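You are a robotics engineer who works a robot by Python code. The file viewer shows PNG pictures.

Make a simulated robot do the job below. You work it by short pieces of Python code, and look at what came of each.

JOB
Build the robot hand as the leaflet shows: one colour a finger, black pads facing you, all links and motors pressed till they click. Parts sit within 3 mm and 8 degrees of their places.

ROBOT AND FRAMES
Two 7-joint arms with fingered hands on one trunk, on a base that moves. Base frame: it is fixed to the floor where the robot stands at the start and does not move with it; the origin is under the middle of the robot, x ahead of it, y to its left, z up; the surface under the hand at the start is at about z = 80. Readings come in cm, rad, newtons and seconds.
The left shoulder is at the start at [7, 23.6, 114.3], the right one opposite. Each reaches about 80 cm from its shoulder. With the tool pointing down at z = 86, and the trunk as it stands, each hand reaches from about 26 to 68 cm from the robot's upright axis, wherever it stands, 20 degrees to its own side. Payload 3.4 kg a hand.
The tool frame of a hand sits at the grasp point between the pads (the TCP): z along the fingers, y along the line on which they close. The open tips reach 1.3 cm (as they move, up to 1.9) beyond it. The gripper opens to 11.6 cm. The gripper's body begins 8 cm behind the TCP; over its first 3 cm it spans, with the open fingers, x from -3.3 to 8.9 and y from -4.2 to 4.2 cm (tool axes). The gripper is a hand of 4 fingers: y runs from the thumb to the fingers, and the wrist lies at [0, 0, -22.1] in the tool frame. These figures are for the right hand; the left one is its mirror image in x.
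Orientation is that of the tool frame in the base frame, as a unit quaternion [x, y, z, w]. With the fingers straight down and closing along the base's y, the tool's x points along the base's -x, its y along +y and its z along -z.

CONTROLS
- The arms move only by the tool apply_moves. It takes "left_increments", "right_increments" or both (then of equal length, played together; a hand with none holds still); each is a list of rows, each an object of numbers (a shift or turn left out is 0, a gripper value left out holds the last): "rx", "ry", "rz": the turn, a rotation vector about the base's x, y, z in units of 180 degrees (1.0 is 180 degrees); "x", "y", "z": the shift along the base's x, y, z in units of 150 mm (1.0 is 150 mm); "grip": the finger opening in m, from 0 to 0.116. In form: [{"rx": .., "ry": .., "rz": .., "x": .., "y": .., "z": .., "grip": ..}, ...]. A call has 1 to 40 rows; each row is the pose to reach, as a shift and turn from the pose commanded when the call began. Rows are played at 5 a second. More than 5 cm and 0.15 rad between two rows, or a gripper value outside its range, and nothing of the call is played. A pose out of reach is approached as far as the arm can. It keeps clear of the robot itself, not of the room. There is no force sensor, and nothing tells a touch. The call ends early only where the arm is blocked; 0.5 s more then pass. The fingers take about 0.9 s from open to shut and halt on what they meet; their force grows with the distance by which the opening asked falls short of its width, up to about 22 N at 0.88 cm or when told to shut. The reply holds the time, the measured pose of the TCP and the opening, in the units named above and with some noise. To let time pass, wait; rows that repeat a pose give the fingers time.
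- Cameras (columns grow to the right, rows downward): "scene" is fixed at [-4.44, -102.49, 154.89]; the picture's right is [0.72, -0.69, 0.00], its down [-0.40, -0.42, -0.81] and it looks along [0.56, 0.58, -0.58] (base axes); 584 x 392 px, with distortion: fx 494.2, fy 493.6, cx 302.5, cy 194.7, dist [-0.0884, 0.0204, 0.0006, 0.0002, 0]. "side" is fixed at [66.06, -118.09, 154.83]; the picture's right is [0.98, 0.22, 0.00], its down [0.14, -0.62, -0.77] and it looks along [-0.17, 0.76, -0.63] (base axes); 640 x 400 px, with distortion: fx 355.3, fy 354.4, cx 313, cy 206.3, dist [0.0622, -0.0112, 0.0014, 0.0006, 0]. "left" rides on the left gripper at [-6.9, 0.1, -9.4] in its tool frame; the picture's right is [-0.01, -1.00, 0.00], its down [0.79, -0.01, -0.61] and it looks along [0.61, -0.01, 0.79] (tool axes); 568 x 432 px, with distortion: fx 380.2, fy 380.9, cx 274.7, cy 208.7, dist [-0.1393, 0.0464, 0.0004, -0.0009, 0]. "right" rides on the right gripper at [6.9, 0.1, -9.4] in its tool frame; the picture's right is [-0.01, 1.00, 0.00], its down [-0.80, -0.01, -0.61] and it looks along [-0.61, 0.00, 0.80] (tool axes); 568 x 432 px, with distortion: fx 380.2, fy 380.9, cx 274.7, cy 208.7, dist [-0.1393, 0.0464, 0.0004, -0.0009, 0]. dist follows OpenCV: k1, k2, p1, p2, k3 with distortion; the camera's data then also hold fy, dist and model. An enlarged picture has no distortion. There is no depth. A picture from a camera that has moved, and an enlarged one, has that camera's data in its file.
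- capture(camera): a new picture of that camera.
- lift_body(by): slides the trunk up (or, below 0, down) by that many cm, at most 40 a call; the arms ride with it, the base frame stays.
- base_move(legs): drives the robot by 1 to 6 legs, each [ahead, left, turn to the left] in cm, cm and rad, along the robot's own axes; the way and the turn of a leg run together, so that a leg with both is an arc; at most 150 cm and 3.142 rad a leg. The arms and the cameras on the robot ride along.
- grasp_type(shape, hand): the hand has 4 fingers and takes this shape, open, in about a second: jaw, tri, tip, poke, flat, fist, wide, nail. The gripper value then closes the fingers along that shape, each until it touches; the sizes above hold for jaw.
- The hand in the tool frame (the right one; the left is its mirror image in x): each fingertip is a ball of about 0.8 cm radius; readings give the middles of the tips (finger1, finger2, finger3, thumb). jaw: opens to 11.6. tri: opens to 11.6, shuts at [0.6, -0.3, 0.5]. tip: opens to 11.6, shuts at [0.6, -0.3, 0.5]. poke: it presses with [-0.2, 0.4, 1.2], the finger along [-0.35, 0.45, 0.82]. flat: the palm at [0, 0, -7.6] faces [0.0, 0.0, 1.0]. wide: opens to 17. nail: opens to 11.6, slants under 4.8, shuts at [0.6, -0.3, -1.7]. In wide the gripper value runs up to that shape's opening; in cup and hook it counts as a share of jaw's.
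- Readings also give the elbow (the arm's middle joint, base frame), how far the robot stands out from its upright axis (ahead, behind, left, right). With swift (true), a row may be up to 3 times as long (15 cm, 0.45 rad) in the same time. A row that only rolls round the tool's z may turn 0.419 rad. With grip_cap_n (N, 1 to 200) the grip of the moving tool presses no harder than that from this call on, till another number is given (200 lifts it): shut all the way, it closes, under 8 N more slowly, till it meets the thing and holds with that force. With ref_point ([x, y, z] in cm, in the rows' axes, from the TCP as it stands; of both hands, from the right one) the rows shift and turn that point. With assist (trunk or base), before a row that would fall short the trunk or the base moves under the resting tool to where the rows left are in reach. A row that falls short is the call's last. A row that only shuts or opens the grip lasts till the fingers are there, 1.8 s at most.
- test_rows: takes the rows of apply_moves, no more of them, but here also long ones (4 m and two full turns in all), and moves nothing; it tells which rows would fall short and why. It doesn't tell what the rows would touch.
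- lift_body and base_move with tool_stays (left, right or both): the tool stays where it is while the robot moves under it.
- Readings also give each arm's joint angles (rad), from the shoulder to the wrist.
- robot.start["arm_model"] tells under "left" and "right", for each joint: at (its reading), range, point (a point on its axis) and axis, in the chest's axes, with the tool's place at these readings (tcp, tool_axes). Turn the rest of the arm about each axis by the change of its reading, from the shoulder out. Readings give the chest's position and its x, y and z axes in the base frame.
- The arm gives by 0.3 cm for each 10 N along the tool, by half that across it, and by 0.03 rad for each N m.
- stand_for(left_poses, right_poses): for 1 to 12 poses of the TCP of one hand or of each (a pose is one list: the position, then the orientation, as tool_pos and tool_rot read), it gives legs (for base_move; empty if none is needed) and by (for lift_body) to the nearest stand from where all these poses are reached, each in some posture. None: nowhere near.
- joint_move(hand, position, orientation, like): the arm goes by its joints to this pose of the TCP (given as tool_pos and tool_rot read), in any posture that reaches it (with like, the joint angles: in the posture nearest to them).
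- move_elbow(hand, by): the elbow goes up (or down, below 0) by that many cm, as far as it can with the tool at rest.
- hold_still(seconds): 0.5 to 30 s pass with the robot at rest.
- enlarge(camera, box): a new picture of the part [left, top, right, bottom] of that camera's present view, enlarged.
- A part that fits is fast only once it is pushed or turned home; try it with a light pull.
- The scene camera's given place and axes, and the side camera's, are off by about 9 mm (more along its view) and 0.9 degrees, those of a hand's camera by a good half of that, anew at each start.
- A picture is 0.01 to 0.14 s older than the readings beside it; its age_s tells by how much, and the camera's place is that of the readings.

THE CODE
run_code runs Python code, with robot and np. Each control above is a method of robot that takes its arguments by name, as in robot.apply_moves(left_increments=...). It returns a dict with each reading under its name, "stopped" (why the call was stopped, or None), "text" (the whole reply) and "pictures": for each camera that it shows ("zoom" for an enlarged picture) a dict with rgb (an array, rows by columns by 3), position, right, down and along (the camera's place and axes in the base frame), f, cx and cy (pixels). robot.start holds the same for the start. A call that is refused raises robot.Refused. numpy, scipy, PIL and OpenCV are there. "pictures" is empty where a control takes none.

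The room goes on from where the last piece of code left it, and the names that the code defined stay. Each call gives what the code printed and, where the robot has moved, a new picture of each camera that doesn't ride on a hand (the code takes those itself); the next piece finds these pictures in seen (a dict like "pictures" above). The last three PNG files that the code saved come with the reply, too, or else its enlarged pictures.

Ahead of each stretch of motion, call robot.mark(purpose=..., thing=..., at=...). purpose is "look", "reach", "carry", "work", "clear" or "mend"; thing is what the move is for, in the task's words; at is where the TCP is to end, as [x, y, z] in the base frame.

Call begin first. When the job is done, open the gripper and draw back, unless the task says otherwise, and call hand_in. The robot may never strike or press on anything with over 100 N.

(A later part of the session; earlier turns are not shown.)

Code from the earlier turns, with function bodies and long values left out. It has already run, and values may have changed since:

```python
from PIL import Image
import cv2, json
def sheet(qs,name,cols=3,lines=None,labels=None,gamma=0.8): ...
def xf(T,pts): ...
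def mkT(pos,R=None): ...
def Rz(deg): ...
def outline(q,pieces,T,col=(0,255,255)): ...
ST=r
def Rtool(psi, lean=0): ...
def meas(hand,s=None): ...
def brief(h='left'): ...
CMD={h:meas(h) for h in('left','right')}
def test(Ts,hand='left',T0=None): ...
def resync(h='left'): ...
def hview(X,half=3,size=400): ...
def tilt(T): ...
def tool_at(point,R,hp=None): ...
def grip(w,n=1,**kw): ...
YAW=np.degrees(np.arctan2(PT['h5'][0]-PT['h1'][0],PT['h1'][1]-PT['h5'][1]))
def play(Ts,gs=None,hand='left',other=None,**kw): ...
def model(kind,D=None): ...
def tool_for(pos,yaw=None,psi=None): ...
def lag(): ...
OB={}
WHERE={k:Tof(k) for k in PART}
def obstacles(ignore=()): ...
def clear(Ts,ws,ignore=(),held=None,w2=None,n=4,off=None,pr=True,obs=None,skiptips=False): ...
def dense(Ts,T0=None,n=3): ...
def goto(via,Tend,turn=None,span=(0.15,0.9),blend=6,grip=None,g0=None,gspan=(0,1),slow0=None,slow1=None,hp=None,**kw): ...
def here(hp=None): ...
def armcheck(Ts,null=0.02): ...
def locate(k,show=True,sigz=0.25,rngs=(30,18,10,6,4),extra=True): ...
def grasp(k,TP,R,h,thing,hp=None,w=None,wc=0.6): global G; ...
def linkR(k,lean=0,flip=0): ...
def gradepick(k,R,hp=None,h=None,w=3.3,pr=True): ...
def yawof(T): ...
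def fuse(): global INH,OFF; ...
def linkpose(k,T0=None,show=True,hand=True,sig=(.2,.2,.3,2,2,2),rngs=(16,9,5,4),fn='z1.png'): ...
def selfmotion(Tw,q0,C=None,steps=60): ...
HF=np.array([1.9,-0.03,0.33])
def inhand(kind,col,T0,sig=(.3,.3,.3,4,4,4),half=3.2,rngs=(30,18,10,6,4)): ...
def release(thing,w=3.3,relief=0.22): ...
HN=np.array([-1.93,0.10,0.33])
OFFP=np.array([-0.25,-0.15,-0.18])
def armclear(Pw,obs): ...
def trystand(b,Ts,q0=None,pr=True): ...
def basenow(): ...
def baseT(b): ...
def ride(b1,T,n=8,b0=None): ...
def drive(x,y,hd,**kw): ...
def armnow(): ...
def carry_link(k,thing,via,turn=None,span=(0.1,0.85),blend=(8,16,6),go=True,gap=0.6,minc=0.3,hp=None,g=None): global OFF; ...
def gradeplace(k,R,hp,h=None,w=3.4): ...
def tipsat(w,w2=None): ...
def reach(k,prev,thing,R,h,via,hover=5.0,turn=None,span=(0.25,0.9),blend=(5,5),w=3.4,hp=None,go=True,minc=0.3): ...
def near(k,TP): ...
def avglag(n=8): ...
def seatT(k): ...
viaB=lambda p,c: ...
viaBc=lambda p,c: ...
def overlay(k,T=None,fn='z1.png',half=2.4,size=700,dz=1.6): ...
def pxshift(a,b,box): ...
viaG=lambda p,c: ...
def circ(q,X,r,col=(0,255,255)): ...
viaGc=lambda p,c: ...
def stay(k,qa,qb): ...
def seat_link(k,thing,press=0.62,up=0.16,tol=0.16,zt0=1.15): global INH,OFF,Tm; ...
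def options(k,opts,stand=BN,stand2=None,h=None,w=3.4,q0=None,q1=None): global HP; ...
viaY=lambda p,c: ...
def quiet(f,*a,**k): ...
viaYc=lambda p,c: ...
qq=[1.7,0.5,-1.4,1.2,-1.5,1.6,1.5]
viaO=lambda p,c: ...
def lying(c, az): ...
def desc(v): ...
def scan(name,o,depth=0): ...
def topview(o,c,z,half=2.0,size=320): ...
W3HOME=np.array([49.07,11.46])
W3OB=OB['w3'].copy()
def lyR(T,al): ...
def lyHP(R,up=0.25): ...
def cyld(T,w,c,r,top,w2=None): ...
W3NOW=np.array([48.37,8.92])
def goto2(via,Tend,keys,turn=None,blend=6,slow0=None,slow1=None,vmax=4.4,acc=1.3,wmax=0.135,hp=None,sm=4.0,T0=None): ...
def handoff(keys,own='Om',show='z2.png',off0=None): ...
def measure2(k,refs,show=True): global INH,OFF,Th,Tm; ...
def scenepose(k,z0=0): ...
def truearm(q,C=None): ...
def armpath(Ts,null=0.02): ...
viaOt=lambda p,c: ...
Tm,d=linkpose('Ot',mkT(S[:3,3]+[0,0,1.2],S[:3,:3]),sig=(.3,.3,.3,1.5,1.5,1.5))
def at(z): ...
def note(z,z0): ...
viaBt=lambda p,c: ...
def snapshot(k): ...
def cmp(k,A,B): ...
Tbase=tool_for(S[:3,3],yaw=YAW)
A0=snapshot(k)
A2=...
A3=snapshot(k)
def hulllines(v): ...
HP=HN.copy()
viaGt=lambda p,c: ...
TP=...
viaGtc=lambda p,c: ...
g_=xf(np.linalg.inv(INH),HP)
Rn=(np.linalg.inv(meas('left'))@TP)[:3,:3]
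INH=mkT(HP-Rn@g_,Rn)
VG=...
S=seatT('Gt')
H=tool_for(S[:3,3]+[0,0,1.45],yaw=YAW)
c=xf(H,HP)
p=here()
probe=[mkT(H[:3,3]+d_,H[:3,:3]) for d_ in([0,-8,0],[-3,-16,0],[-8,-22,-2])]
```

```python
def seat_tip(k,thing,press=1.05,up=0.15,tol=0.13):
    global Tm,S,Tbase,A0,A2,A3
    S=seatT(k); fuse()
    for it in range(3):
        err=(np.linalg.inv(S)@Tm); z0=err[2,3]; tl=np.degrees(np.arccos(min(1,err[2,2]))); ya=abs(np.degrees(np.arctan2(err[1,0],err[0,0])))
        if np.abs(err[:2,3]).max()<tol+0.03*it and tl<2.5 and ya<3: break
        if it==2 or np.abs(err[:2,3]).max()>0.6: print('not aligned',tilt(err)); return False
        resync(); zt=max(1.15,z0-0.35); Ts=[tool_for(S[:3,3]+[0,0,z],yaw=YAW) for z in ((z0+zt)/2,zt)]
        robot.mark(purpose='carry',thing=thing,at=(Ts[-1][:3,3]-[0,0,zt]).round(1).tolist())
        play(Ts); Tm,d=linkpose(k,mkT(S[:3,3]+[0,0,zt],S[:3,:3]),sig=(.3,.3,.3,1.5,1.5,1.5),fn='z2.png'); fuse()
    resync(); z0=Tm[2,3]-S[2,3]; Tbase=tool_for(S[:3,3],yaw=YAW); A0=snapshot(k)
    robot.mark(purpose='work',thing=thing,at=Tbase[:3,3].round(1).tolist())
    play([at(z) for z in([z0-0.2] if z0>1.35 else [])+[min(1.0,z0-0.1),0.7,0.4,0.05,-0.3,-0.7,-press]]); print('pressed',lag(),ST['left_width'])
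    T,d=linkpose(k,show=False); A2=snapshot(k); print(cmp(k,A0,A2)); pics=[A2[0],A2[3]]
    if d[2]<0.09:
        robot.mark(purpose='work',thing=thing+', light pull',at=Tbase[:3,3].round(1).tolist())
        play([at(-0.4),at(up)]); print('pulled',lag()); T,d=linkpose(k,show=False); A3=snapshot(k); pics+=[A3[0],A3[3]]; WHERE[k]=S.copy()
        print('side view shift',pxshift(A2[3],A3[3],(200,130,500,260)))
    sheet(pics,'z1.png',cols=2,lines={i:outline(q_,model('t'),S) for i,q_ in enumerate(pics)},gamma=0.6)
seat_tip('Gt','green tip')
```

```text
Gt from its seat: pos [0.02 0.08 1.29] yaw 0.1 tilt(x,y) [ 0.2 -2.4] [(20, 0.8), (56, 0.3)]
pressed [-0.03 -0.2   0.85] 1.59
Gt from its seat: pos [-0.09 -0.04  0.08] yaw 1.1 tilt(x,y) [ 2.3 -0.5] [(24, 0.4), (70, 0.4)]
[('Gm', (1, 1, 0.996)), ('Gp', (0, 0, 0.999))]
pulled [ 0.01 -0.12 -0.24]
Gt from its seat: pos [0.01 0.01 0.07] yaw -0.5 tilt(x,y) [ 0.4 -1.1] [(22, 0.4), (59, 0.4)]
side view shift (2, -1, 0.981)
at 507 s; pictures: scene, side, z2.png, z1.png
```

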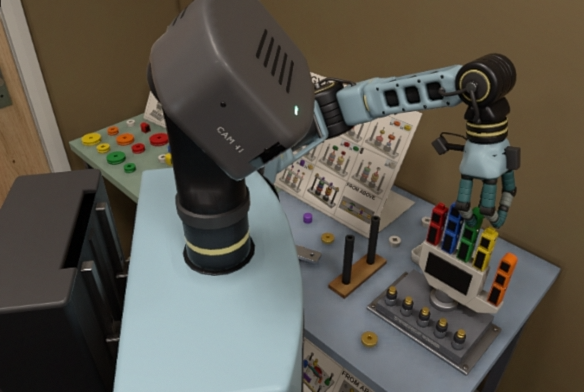

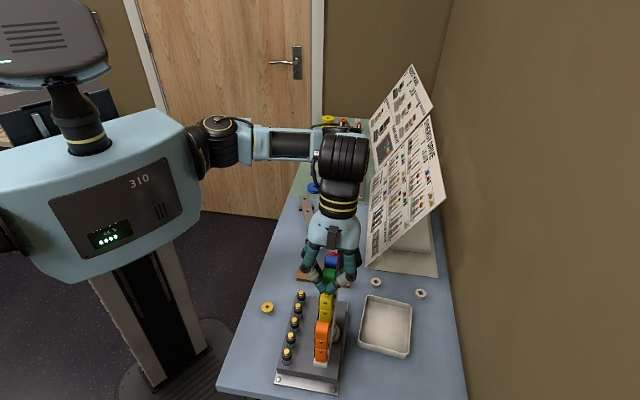

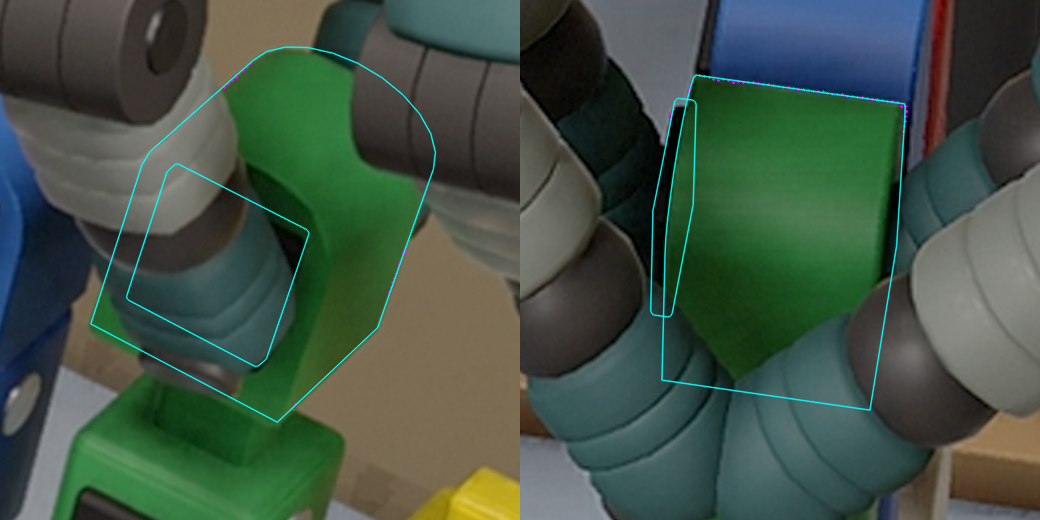

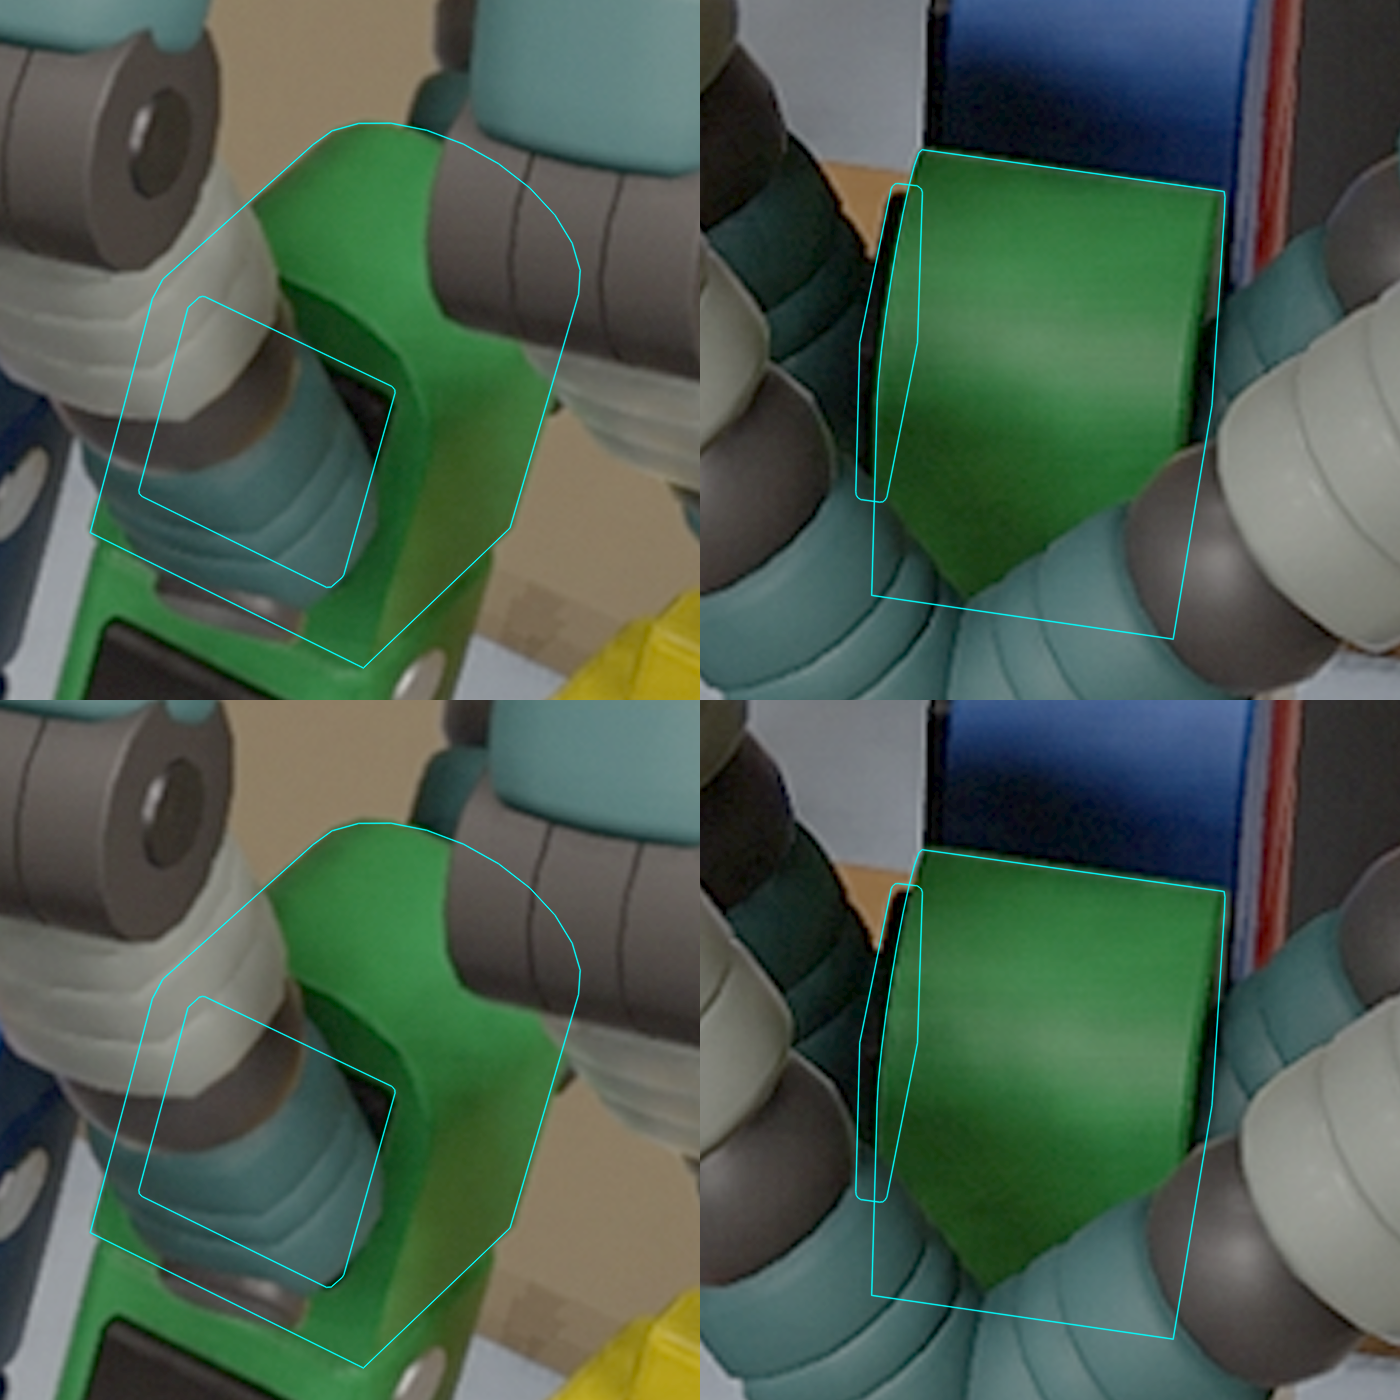

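```python
OFF=OFFP.copy(); B2=[10,-53,-22,0]; qL=[1.5,2.2,-1.7,1.5,-1.5,1.4,-1.0]
HP=HF.copy(); ob=obstacles(['w3'])
for psi in(65,75,85):
    for ln in(-12,-20):
        Ga=tool_at([*W3NOW,81.05],Rtool(psi,ln)); Gb=tool_at([*W3HOME,81.05],Rtool(psi-29.8,ln))
        print(psi,ln,clear([mkT(Ga[:3,3]+[0,0,z],Ga[:3,:3]) for z in(0,1,3)],3.4,obs=ob,off=np.zeros(3),pr=False,n=3),clear([mkT(Gb[:3,3]+[0,0,z],Gb[:3,:3]) for z in(0,1,3)],3.4,obs=ob,off=np.zeros(3),pr=False,n=3),cyld(Gb,3.4,np.array([53.52,11.63]),1.68,81.25))
print(trystand(B2,[Ga,Gb],q0=qL,pr=False))
keep=OB['w3'].copy(); OB['w3']=W3OB.copy()
options('Yt',[(HF,180,l_,-87.5) for l_ in(-10,-16,-22)],stand=B2,h=1.8,q0=qL,q1=qq[:6]+[-1.6])
OB['w3']=keep
WY=WHERE['Yt'].copy(); WHERE['Yt']=seatT('Yt')
B3=[10,-42,-22,0]
options('Rt',[(HF,0,l_,92.5) for l_ in(0,6)],stand=B3,h=1.8,q0=qL[:6]+[0.8],q1=qq)
options('Rt',[(HN,180,l_,-87.5) for l_ in(0,-6)],stand=B3,h=1.8,q0=qL[:6]+[-2.2],q1=qq[:6]+[-1.6])
WHERE['Yt']=WY
```

```text
65 -12 [('bs', (-0.29, 0)), ('Yt', (-0.1, 1)), ('table', (0.18, 0))] [('bs', (-0.29, 0)), ('rb', (0.01, 0)), ('table', (0.18, 0))] -0.27
65 -20 [('Yt', (-0.09, 1)), ('table', (0.18, 0)), ('bs', (0.22, 0))] [('Yt', (0.09, 0)), ('rb', (0.14, 0)), ('table', (0.18, 0))] 0.24
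75 -12 [('bs', (-0.29, 0)), ('Yt', (0.17, 1)), ('table', (0.18, 0))] [('bs', (-0.29, 0)), ('table', (0.18, 0)), ('rb', (0.39, 0))] -0.27
75 -20 [('table', (0.18, 0)), ('Yt', (0.18, 1)), ('bs', (0.22, 0))] [('table', (0.18, 0)), ('bs', (0.22, 0)), ('Yt', (0.49, 0))] 0.24
85 -12 [('bs', (0.02, 0)), ('table', (0.18, 0)), ('Yt', (0.47, 0))] [('bs', (-0.29, 0)), ('table', (0.18, 0)), ('rb', (0.89, 0))] -0.27
85 -20 [('table', (0.18, 0)), ('bs', (0.22, 0)), ('Yt', (0.46, 0))] [('table', (0.18, 0)), ('bs', (0.22, 0)), ('Yt', (0.94, 0))] 0.24
[(np.float64(0.0), 45.0, ('rod1', 2.3), [22.0, -7.0, 117.0], [1.33, 2.15, -1.86, 1.57, -1.81, 1.0, -0.15]), (np.float64(0.0), 47.0, ('rod1', 5.3), [22.0, -7.0, 117.0], [1.3, 2.16, -1.89, 1.45, -1.59, 0.78, -0.86])]
far 180 -10 psi 9 [('dplate', (0.26, 0)), ('bs', (0.32, 0)), ('dplate', (0.34, 0))] | [("Ym'", (0.54, 0)), ('Ym', (0.79, 0)), ('Ym', (0.99, 0)), ('Gt', (1.12, 0))]
      (np.float64(0.0), 46.5, ('rod1', 3.6), [21.0, -7.0, 114.0], [1.52, 2.19, -1.88, 1.48, -1.47, 1.06, -1.76])
      (np.float64(0.01), 57.3, ("Rm'", 11.1), [44.0, -52.0, 121.0], [1.8, -0.26, -1.47, 0.5, -1.44, 1.62, -1.93])
far 180 -16 psi 9 [('dplate', (0.25, 0)), ('w3', (0.66, 0)), ('dplate', (0.34, 0))] | [("Ym'", (0.54, 0)), ('Ym', (0.79, 0)), ('Ym', (0.99, 0)), ('Gt', (1.09, 0))]
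      (np.float64(0.0), 45.1, ('rod1', 5.7), [19.0, -7.0, 114.0], [1.54, 2.28, -1.89, 1.56, -1.49, 0.96, -1.78])
      (np.float64(0.0), 55.4, ("Rm'", 12.3), [48.0, -48.0, 120.0], [1.77, -0.08, -1.44, 0.8, -1.44, 1.52, -1.81])
far 180 -22 psi 9 [('dplate', (0.24, 0)), ('w3', (0.63, 0)), ('dplate', (0.33, 0))] | [("Ym'", (0.54, 0)), ('Ym', (0.8, 0)), ('Ym', (1.0, 0)), ('Gt', (1.04, 0))]
      (np.float64(0.0), 44.0, ('rod1', 7.8), [17.0, -8.0, 113.0], [1.57, 2.36, -1.91, 1.62, -1.49, 0.86, -1.81])
      (np.float64(0.0), 53.5, ("Rm'", 13.0), [49.0, -46.0, 119.0], [1.73, 0.04, -1.41, 0.99, -1.46, 1.42, -1.75])
far 0 0 psi -172 [('ob', (0.81, 0)), ('table', (0.93, 0)), ('ob', (0.15, 0))] | [("Rm'", (0.48, 0)), ('Rm', (0.8, 0)), ('Rm', (1.0, 0)), ('Bt', (1.21, 0))]
      (np.float64(0.03), 57.4, ('rod1', 12.2), [35.0, 3.0, 112.0], [1.52, 1.64, -2.33, 0.48, -0.82, 1.23, 0.79])
      (np.float64(4.19), 57.9, ("Rm'", 14.9), [43.0, -43.0, 121.0], [1.82, -0.35, -1.51, 0.28, -1.47, 1.78, 1.12])
far 0 6 psi -172 [('table', (0.53, 0)), ('ob', (0.83, 0)), ('ob', (0.17, 0))] | [("Rm'", (0.48, 0)), ('Rm', (0.8, 0)), ('Rm', (1.0, 0)), ('Bm', (1.23, 0))]
      (np.float64(0.0), 56.2, ('door', 13.7), [31.0, 4.0, 112.0], [1.71, 1.84, -2.14, 0.7, -1.18, 1.18, 0.88])
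      (np.float64(0.0), 56.6, ("Rm'", 15.2), [46.0, -40.0, 121.0], [1.8, -0.19, -1.5, 0.64, -1.42, 1.67, 1.28])
near 180 0 psi 8 [('ob', (0.83, 0)), ('table', (0.93, 0)), ('ob', (0.17, 0))] | [("Rm'", (0.41, 0)), ('Rm', (0.8, 0)), ('Rm', (1.0, 0)), ("Rm'", (1.16, 0))]
      (np.float64(0.03), 57.4, ('rod1', 12.5), [35.0, 3.0, 112.0], [1.56, 1.66, -2.32, 0.49, -0.87, 1.24, -2.34])
      (np.float64(0.67), 57.9, ("Rm'", 14.7), [42.0, -44.0, 121.0], [1.82, -0.38, -1.51, 0.31, -1.47, 1.77, -2.0])
near 180 -6 psi 8 [('table', (0.53, 0)), ('ob', (0.85, 0)), ('ob', (0.19, 0))] | [("Rm'", (0.41, 0)), ('Rm', (0.8, 0)), ('Rm', (1.0, 0)), ("Rm'", (1.16, 0))]
      (np.float64(0.01), 56.1, ('door', 13.8), [30.0, 4.0, 112.0], [1.72, 1.85, -2.13, 0.71, -1.21, 1.19, -2.25])
      (np.float64(0.0), 56.5, ("Rm'", 15.2), [46.0, -40.0, 121.0], [1.8, -0.19, -1.5, 0.65, -1.42, 1.67, -1.86])
at 507 s; pictures: none, as the robot has not moved
```

```python
HP=HF.copy(); p=here(); T1=tool_at(np.array([54,-50,104.]),Rtool(79,-5))
Ts,gs=goto([p+[0,0,4.8],[56,-66,110.5]],T1,span=(0.2,0.95),blend=[3.5,7],slow0=(1,1))
a=clear(dense(Ts),3.4,['Gt'],n=4); b=clear(dense(Ts),3.4,obs={n:v for n,v in obstacles().items() if n[:2]=='Gt'},n=1); ok=test(Ts); armcheck(Ts)
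Rd=ride(B2,T1,n=14); c_=clear(Rd,3.4); print(Rd[-1][:3,3])
if ok and a[0][1][0]>0.6 and b[0][1][0]>0.3 and c_[0][1][0]>2:
    release('green tip',3.4,relief=0.15)
    Ts,gs=goto([here()+[0,0,4.95],[56,-66,110.5]],T1,span=(0.2,0.95),blend=[3.5,7],slow0=(1,1))
    robot.mark(purpose='mend',thing='white spacer',at=tool_at([*W3NOW,81.1],Rtool(88,-25))[:3,3].round(1).tolist())
    play(Ts); drive(*B2[:3]); brief()
    T,d=linkpose('Gt',hand=False,fn='z2.png')
```

```text
clearance [('Gm', (1.0, 0)), ('Ym', (1.14, 0)), ('Bt', (1.17, 0)), ("Ym'", (1.3, 0))]
clearance [('Gt', (0.42, 0))]
12 rows: every row is in reach
arm [('Rm', (11.1, 0)), ("Bm'", (11.3, 0))] end q [ 1.3   1.98 -0.89  2.34 -1.25  1.86  0.81] q7 range 0.81 1.57
clearance [('rod4', (7.05, 12)), ('rod3', (7.84, 13)), ('tube1', (9.8, 0)), ('tube2', (9.8, 0))]
[ 49.98 -24.36 104.49]
leg [-6.89 14.08  0.19]
[10.38, -52.97, -0.388] [10.6, -53.15, 114.92] 513.0
t 513.0 left [ 50.15 -24.39 104.49] psi/lean/side [89.75 -4.94 -0.23] w 3.41 q [ 1.39  1.97 -0.97  2.35 -1.27  1.88  0.81] elbow [28.46, -6.71, 118.15] base [10.38, -52.97, -0.388] chest z 114.92
Gt from its seat: pos [-0.    0.02 -0.03] yaw 0.3 tilt(x,y) [-0.3  0.1] [(262, 0.7), (119, 1.0)]
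at 513 s; pictures: scene, side, z2.png
```

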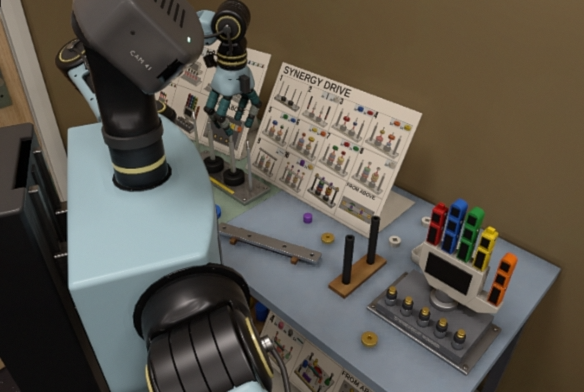

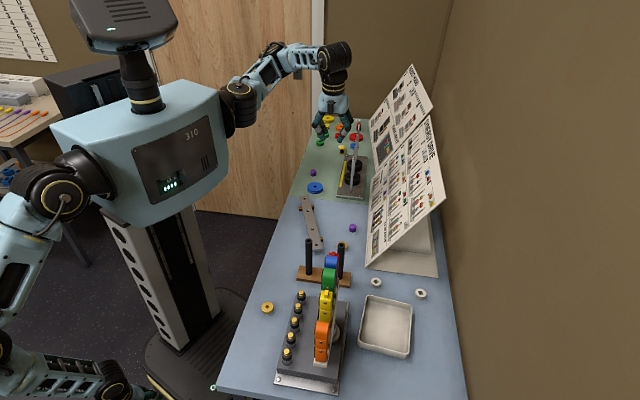

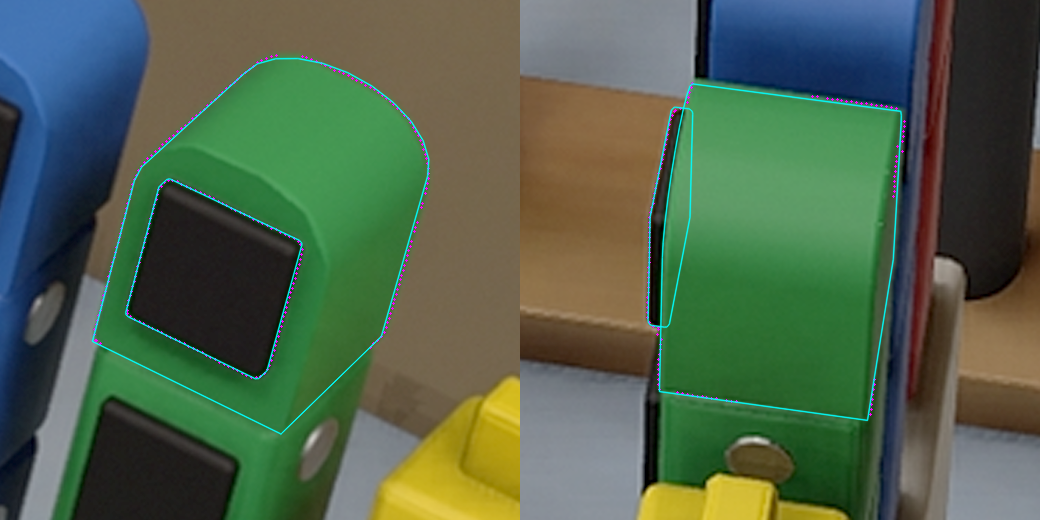

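```python
HP=HF.copy(); OFF=OFFP.copy(); RS=Rtool(88,-25); X=np.array([*W3NOW,81.05])-OFF; Hv=tool_at(X+[0,0,4.2],RS); G=tool_at(X,RS)
Ts,gs=goto([[48.8,3,99],X+[0,0,7.5]],Hv,span=(0.2,0.85),blend=[10,3])
a=clear(dense(Ts),3.4,n=4); ok=test(Ts+[G]); armcheck(Ts+[G])
def spacer(c0,z0=None,show='z1.png'):
    z0=81.3-OFF[2] if z0 is None else z0; q=hview(np.array([c0[0],c0[1],z0]),2.4,520); tv=topview(q,c0,z0,half=2,size=480)
    hsv=cv2.cvtColor(tv,cv2.COLOR_RGB2HSV).astype(float); g=tv.astype(float); m=((g[...,0]>g[...,1])&(hsv[...,1]<70)&(hsv[...,2]>0.8*np.percentile(hsv[...,2][150:330,150:330],80))).astype(np.uint8)
    m=cv2.morphologyEx(m,cv2.MORPH_OPEN,np.ones((5,5),np.uint8)); cs,hi=cv2.findContours(m,cv2.RETR_CCOMP,cv2.CHAIN_APPROX_NONE)
    i=max(range(len(cs)),key=lambda i:cv2.contourArea(cs[i])); (u,v),r=cv2.minEnclosingCircle(cs[i]); kids=[j for j in range(len(cs)) if hi[0][j][3]==i]; out=tv.copy(); cv2.circle(out,(int(u),int(v)),int(r),(0,255,255),1); res=None
    if kids:
        j=max(kids,key=lambda j:cv2.contourArea(cs[j])); rect=cv2.minAreaRect(cs[j]); cv2.polylines(out,[cv2.boxPoints(rect).astype(np.int32)],True,(255,0,255),1)
        res=(np.array([c0[0]+(240-rect[0][1])/120,c0[1]+(240-rect[0][0])/120]),(-rect[2]+45)%90-45,np.array(rect[1])/120)
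    print('circle',c0[0]+(240-v)/120,c0[1]+(240-u)/120,r/120,'square',res)
    if show: Image.fromarray(np.hstack([(255*(out/255.)**0.7).astype(np.uint8),cv2.resize(q['rgb'],(480,480))])).save(show)
    return res,q
if ok and a[0][1][0]>0.8:
    robot.mark(purpose='mend',thing='white spacer',at=G[:3,3].round(1).tolist())
    play(Ts); brief(); res,q=spacer(X[:2])
```

```text
clearance [('rod1', (1.59, 27)), ('Yt', (2.14, 38)), ('w3', (3.06, 38)), ('bs', (3.12, 38))]
14 rows: every row is in reach
arm [('rod1', (1.5, 13)), ('rod2', (4.8, 13))] end q [ 0.96  2.12 -1.75  1.64 -1.82  0.83  0.12] q7 range -0.04 0.75
t 517.0 left [48.74 10.5  86.64] psi/lean/side [ 88.15 -25.01  -0.09] w 3.41 q [ 1.28  2.24 -1.74  1.71 -1.92  1.1  -0.01] elbow [21.55, -7.12, 118.52] base [10.38, -52.97, -0.388] chest z 114.8
circle 48.664352595011394 9.001640243530273 1.2894290924072265 square None
at 517 s; pictures: scene, side, z1.png
```

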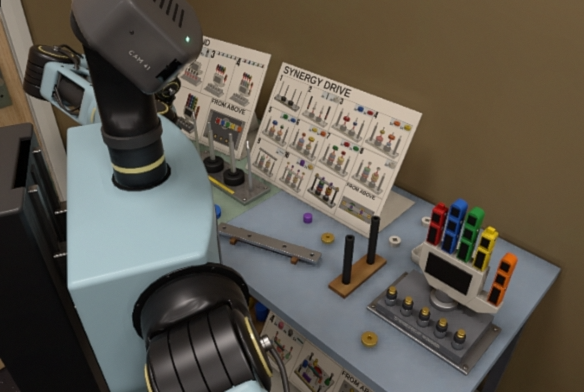

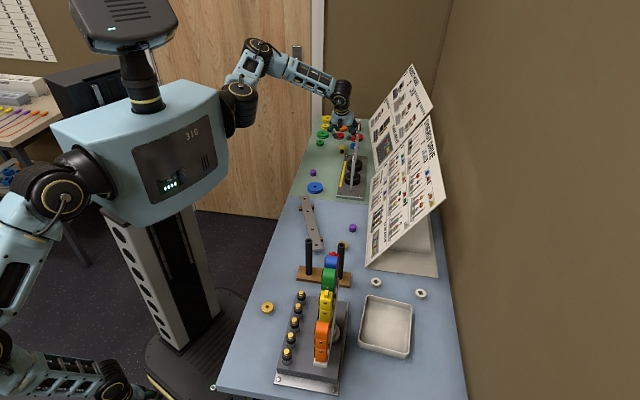

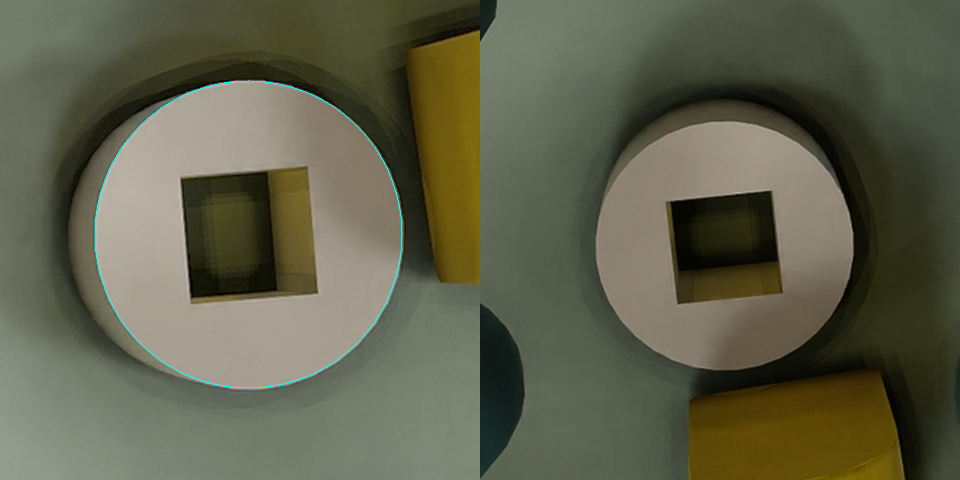

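```python
offS=np.array([48.37-48.664,8.92-9.002,-0.18]); X=np.array([48.664,9.002,81.0-offS[2]]); G=tool_at(X,RS); resync()
Ts,gs=goto([X+[0,0,2.5]],G,span=(0,0.5),blend=1.5,slow1=(1.2,0.9)); clear(dense(Ts),3.4,['w3'],off=offS)
robot.mark(purpose='mend',thing='white spacer',at=G[:3,3].round(1).tolist())
play(Ts); print(lag(),xf(meas('left'),HP)-X); res,q=spacer(X[:2],show='z2.png')
grip(0.3,grip_cap_n=8); print(ST['left_width'],ST['left_fingertips'])
q=hview(X,2.6,520); sheet([q],'z1.png',cols=1,gamma=0.7)
```

```text
clearance [('table', (0.14, 11)), ('bs', (0.48, 11)), ('Yt', (0.49, 11)), ('dplate', (1.53, 10))]
[-0.22 -0.   -0.05] [-0.21 -0.   -0.05]
circle 48.482958282470705 9.0292944132487 1.2839269002278646 square None
1.37 [[-1.91, 0.31, 0.08], [1.86, 1.92, 0.48], [1.88, -1.8, 0.46], [-1.76, -0.83, 0.26]]
at 524 s; pictures: scene, side, z2.png, z1.png
```

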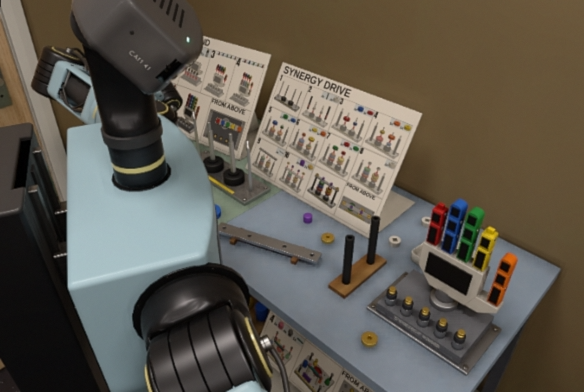

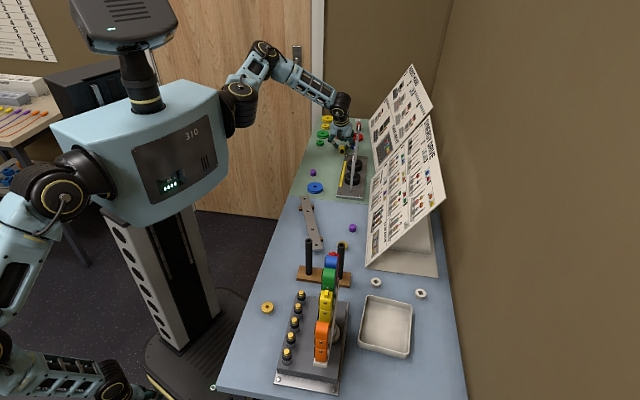

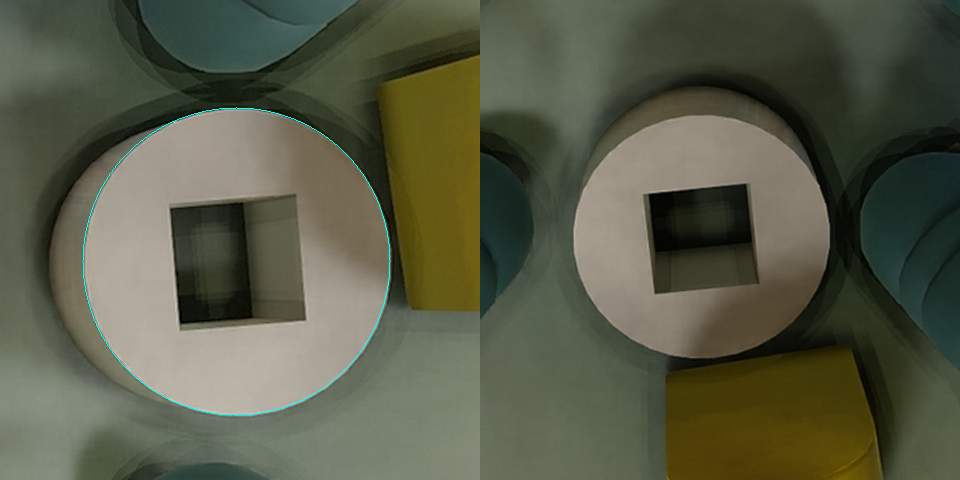

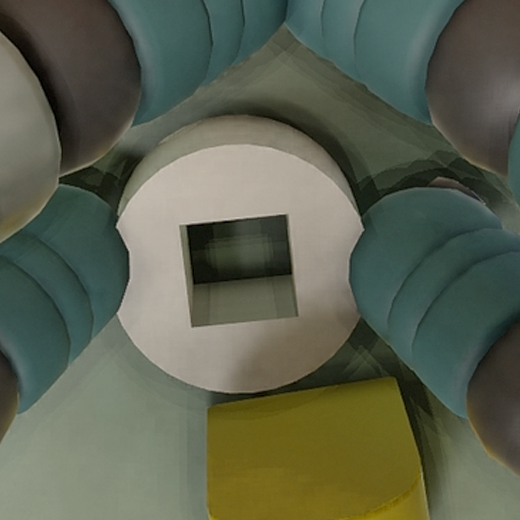

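```python
T0=CMD['left'].copy(); p=here(); dv=np.r_[W3HOME-W3NOW,0]
Ts=[tool_at(p+dv*f+[0,0,z],Rz(-29.8*f)@T0[:3,:3]) for f,z in((0.03,0.25),(0.2,0.5),(0.42,0.55),(0.64,0.55),(0.85,0.45),(0.98,0.2),(1,0.0))]
clear(dense(Ts),2.2,['w3'],w2=0,off=offS); ok=test(Ts)
if ok:
    robot.mark(purpose='mend',thing='white spacer',at=Ts[-1][:3,3].round(1).tolist())
    play(Ts); print(ST['left_width'],lag()); res,q=spacer(xf(meas('left'),HP)[:2],show='z1.png')
```

```text
clearance [('table', (0.14, 20)), ('Yt', (0.24, 0)), ('bs', (0.48, 20)), ('rb', (0.92, 20))]
7 rows: every row is in reach
1.41 [-0.11 -0.18 -0.09]
circle 49.224381383335306 11.452985206619774 1.284907913208008 square (array([49.22, 11.45]), -25.769329071044922, array([1.09, 1.08]))
at 529 s; pictures: scene, side, z1.png
```

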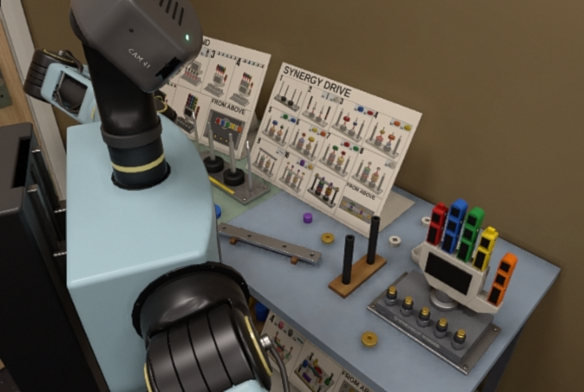

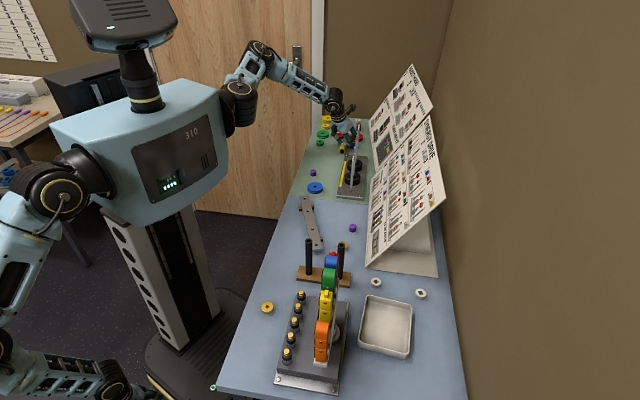

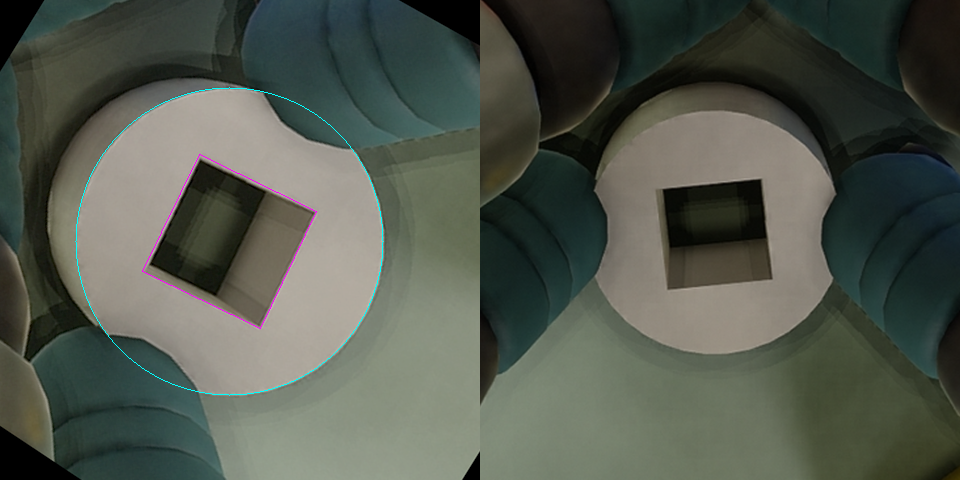

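```python
OB['w3']=W3OB.copy(); OB['w3'][12:,2]=81.33; OFF=OFFP.copy(); HP=HF.copy(); LY=-20
R_=linkR('Yt',LY,180); X=xf(WHERE['Yt'],np.array([0,0,1.8]))-OFF; Hv=tool_at(X+[0,0,4.2],R_); G=tool_at(X,R_); p=here()
Ts,gs=goto([p+[0,0,4.6]],Hv,span=(0.2,1.0),blend=[3],slow0=(0.8,1))
a=clear(dense(Ts),3.4,['w3'],n=4); b=clear(dense(Ts),3.4,obs={'w3':obstacles()['w3']},n=1); ok=test(Ts+[G]); armcheck(Ts+[G]); print(gradepick('Yt',R_,HF,1.8,3.4)[1])
if ok and a[1][1][0]>0.3:
    robot.mark(purpose='clear',thing='white spacer',at=meas('left')[:3,3].round(1).tolist()); grip(3.4,grip_cap_n=200)
    robot.mark(purpose='reach',thing='yellow tip',at=G[:3,3].round(1).tolist())
    play(Ts); brief(); TP=locate('Yt')
    res,q=spacer(W3HOME-OFF[:2],show='z2.png')
```

```text
clearance [('bs', (0.22, 0)), ('table', (0.43, 0)), ('Yt', (1.06, 0)), ('rs', (1.2, 0))]
clearance [('w3', (0.38, 3))]
10 rows: every row is in reach
arm [('rod1', (5.3, 0)), ('rod2', (9.6, 0))] end q [ 1.25  2.28 -1.88  1.61 -1.25  0.69 -1.85] q7 range -1.85 -0.63
[('dplate', (0.25, 0)), ('w3', (0.61, 0)), ('dplate', (0.34, 0))]
t 534.4 left [51.04  6.44 86.89] psi/lean/side [  9.29 -19.97  -0.12] w 3.46 q [ 1.43  2.38 -1.78  1.66 -1.41  0.92 -1.81] elbow [17.44, -7.47, 116.86] base [10.38, -52.97, -0.388] chest z 114.99
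Yt pos [49.27  6.16 80.21] yaw 98.4 tilt(x,y) [-0. -0.] [(153, 0.3)] OFF here [-0.1  -0.17 -0.2 ]
circle 48.91166666666667 12.572500000000002 1.0872135162353516 square (array([48.79, 12.  ]), -34.99202346801758, array([0.13, 0.18]))
at 534 s; pictures: scene, side, z1.png, z2.png
```

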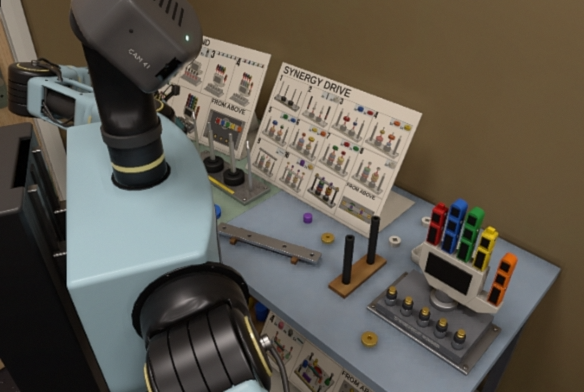

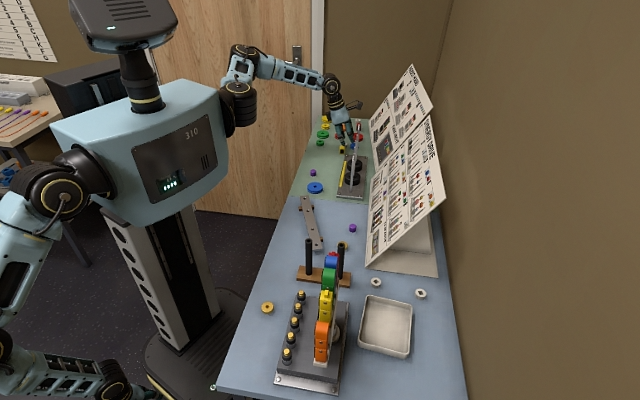

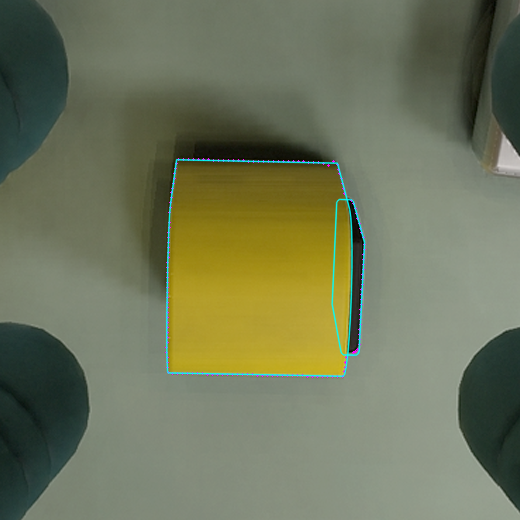

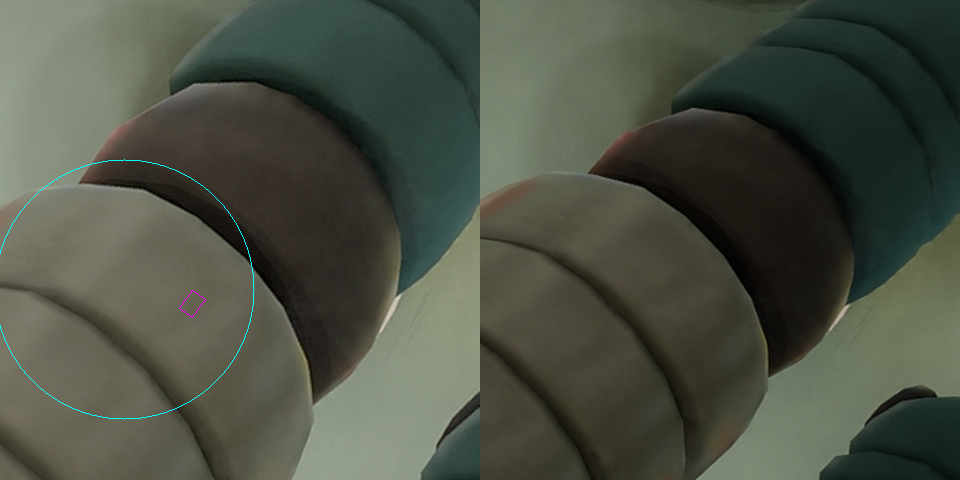

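```python
if near('Yt',TP): grasp('Yt',TP,Rtool(yawof(TP)-90,LY),1.8,'yellow tip',wc=0.3)
print('pair in part',xf(np.linalg.inv(INH),HF))
g_=xf(np.linalg.inv(INH),HP); Rn=(np.linalg.inv(meas('left'))@TP)[:3,:3]; INH=mkT(HP-Rn@g_,Rn)
VY={'a':(lambda p,c:[p+[-0.5,0,7],[48,-12,97],[50,-50,104],c+[-6,3,4.5],c+[0,-0.2,3.8]],(0.15,0.8)),
    'b':(lambda p,c:[p+[-0.5,0,7],[49,-8,99],[53,-45,103],c+[-6,3,4.5],c+[0,-0.2,3.8]],(0.1,0.6))}
for n_,(v_,sp) in VY.items():
    print(n_); carry_link('Yt','yellow tip',v_,turn=-96,span=sp,blend=(3,8,12,6,2),go=False)
```

```text
clearance [('dplate', (0.29, 9)), ('w3', (0.57, 11)), ('table', (0.93, 11)), ('bs', (0.97, 11))]
off centre (tool) [-0.08 -0.08 -0.03] [(140, 0.6)] pos [49.25  6.03 80.37] yaw 98.3 tilt(x,y) [-0. -0.]
held pos [49.24  6.2  80.35] yaw 98.4 tilt(x,y) [-1.2 -0.2] [(90, 0.1)] w 1.08 [[-1.83, 0.51, 0.11], [1.95, 1.74, 0.5], [1.94, -1.65, 0.52], [-1.77, -0.67, 0.05]]
pair in part [-0.16  0.04  1.76]
a
clearance [("Ym'", (0.58, 80)), ('Gt', (1.0, 80)), ("Gm'", (1.49, 80)), ('Ym', (1.51, 80)), ('Gm', (1.51, 80))]
29 rows: left hand would fall short: row 7, 8, 9, 11, 12, 13, 14, 15, 16, 17, 18, 19, 20, 21, 22, 23, 24 (row 7: joint 2 at its end (1 is at the shoulder); short by 3.8 cm and 0.035 rad; another posture of the arm reaches the last pose; with assist the robot looks for a place from which the rows are in reach)
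arm [('rod1', (7.2, 0)), ('rod2', (10.4, 3))] end q [ 1.82  0.   -1.51  0.93 -1.33  1.43 -1.76] q7 range -1.84 -1.12
b
clearance [("Ym'", (0.58, 86)), ('Gt', (1.0, 86)), ("Gm'", (1.49, 86)), ('Ym', (1.51, 86)), ('Gm', (1.51, 86))]
31 rows: every row is in reach
arm [('rod1', (7.2, 0)), ('rod2', (10.5, 3))] end q [ 1.81  0.   -1.5   0.93 -1.34  1.43 -1.76] q7 range -1.87 -1.44
at 544 s; pictures: scene, side, z1.png, z2.png
```

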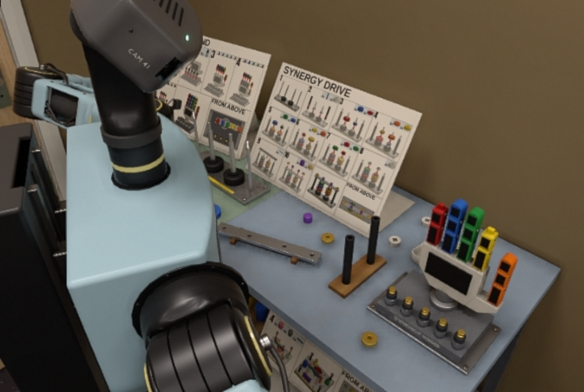

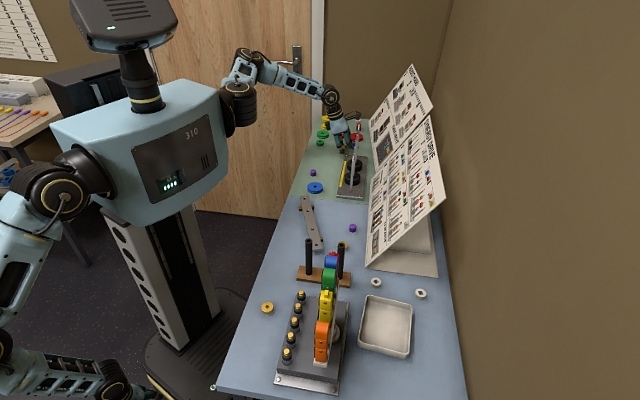

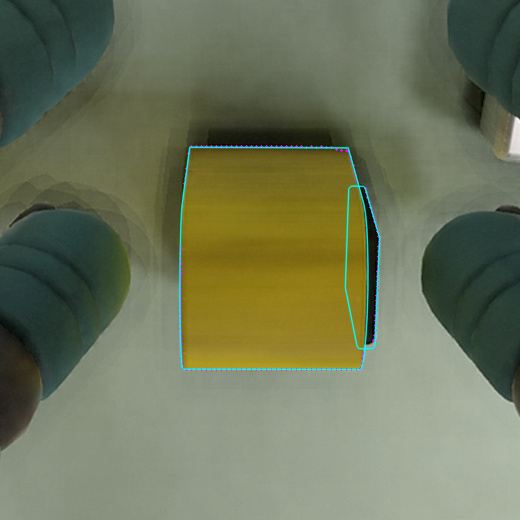

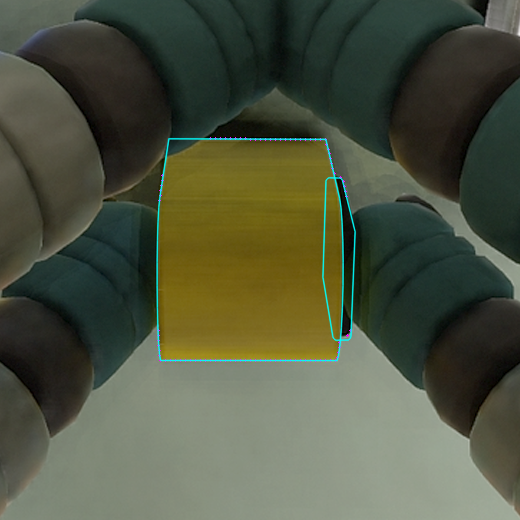

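```python
v_=lambda p,c:[p+[-0.3,0,8],[50,-5,100.5],[54,-45,103.5],c+[-6,3,4.5],c+[0,-0.2,3.8]]
r_=carry_link('Yt','yellow tip',v_,turn=-96,span=(0.08,0.55),blend=(3,8,12,6,2),minc=0.5); print(r_,ST['left_width'])
```

```text
clearance [("Ym'", (0.58, 89)), ('Gt', (1.0, 89)), ('rod1', (1.32, 10)), ("Gm'", (1.49, 89)), ('Ym', (1.51, 89))]
32 rows: every row is in reach
arm [('rod1', (7.1, 0)), ('rod2', (10.8, 3))] end q [ 1.81  0.   -1.5   0.93 -1.35  1.43 -1.76] q7 range -2.1 -1.45
t 553.8 left [ 59.1  -81.91 107.6 ] psi/lean/side [-87.53 -19.96  -0.02] w 1.07 q [ 1.67  0.   -1.23  0.99 -1.63  1.56 -1.72] elbow [50.16, -46.54, 118.51] base [10.38, -52.97, -0.388] chest z 114.94
hand pos [ 59.17 -80.33 104.87] yaw 2.7 tilt(x,y) [-0.2  1.7] [(65, 0.1)] | map pos [ 58.84 -80.51 104.8 ] yaw 2.8 tilt(x,y) [0.1 0.9] [(60, 0.2), (36, 0.1)] | OFF [-0.33 -0.2  -0.07] | in tool [1.79 0.13 0.13]
error to target [-0.17 -0.14  1.65]
True 1.07
at 556 s; pictures: scene, side, z1.png
```

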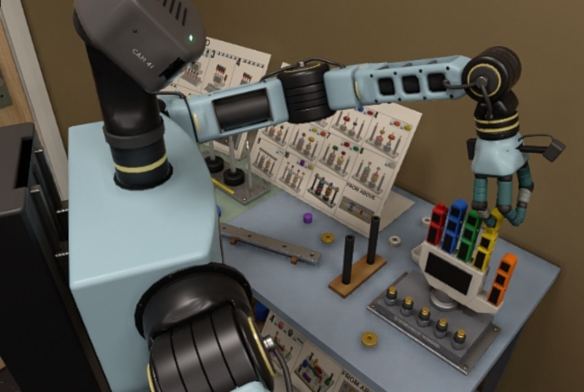

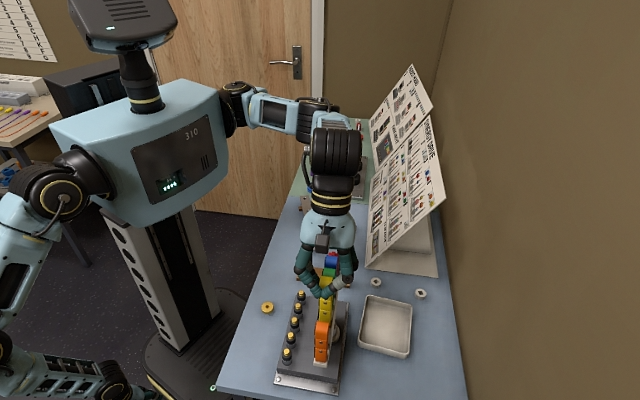

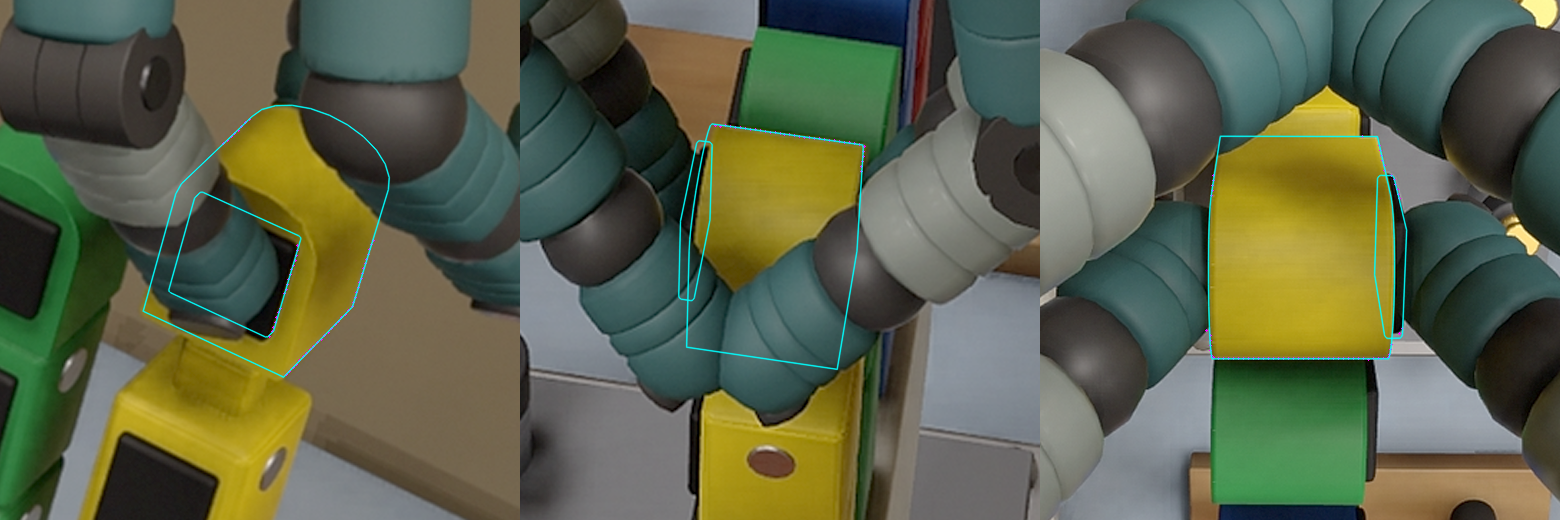

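```python
seat_tip('Yt','yellow tip')
```

```text
Yt from its seat: pos [-0.1   0.01  1.35] yaw -0.9 tilt(x,y) [-1.4 -1.6] [(90, 0.3), (38, 0.3)]
pressed [-0.2  -0.13  1.11] 1.07
Yt from its seat: pos [0.11 0.05 0.02] yaw -2.0 tilt(x,y) [-2.6  0.4] [(46, 0.3), (48, 0.2)]
[('Ym', (-2, -1, 0.998)), ('Yp', (0, -2, 0.999))]
pulled [-0.16  0.02  0.04]
Yt from its seat: pos [0.18 0.02 0.04] yaw 0.2 tilt(x,y) [-3.5 -0.7] [(71, 0.3), (33, 1.3)]
side view shift (5, 4, 0.985)
at 571 s; pictures: scene, side, z2.png, z1.png
```

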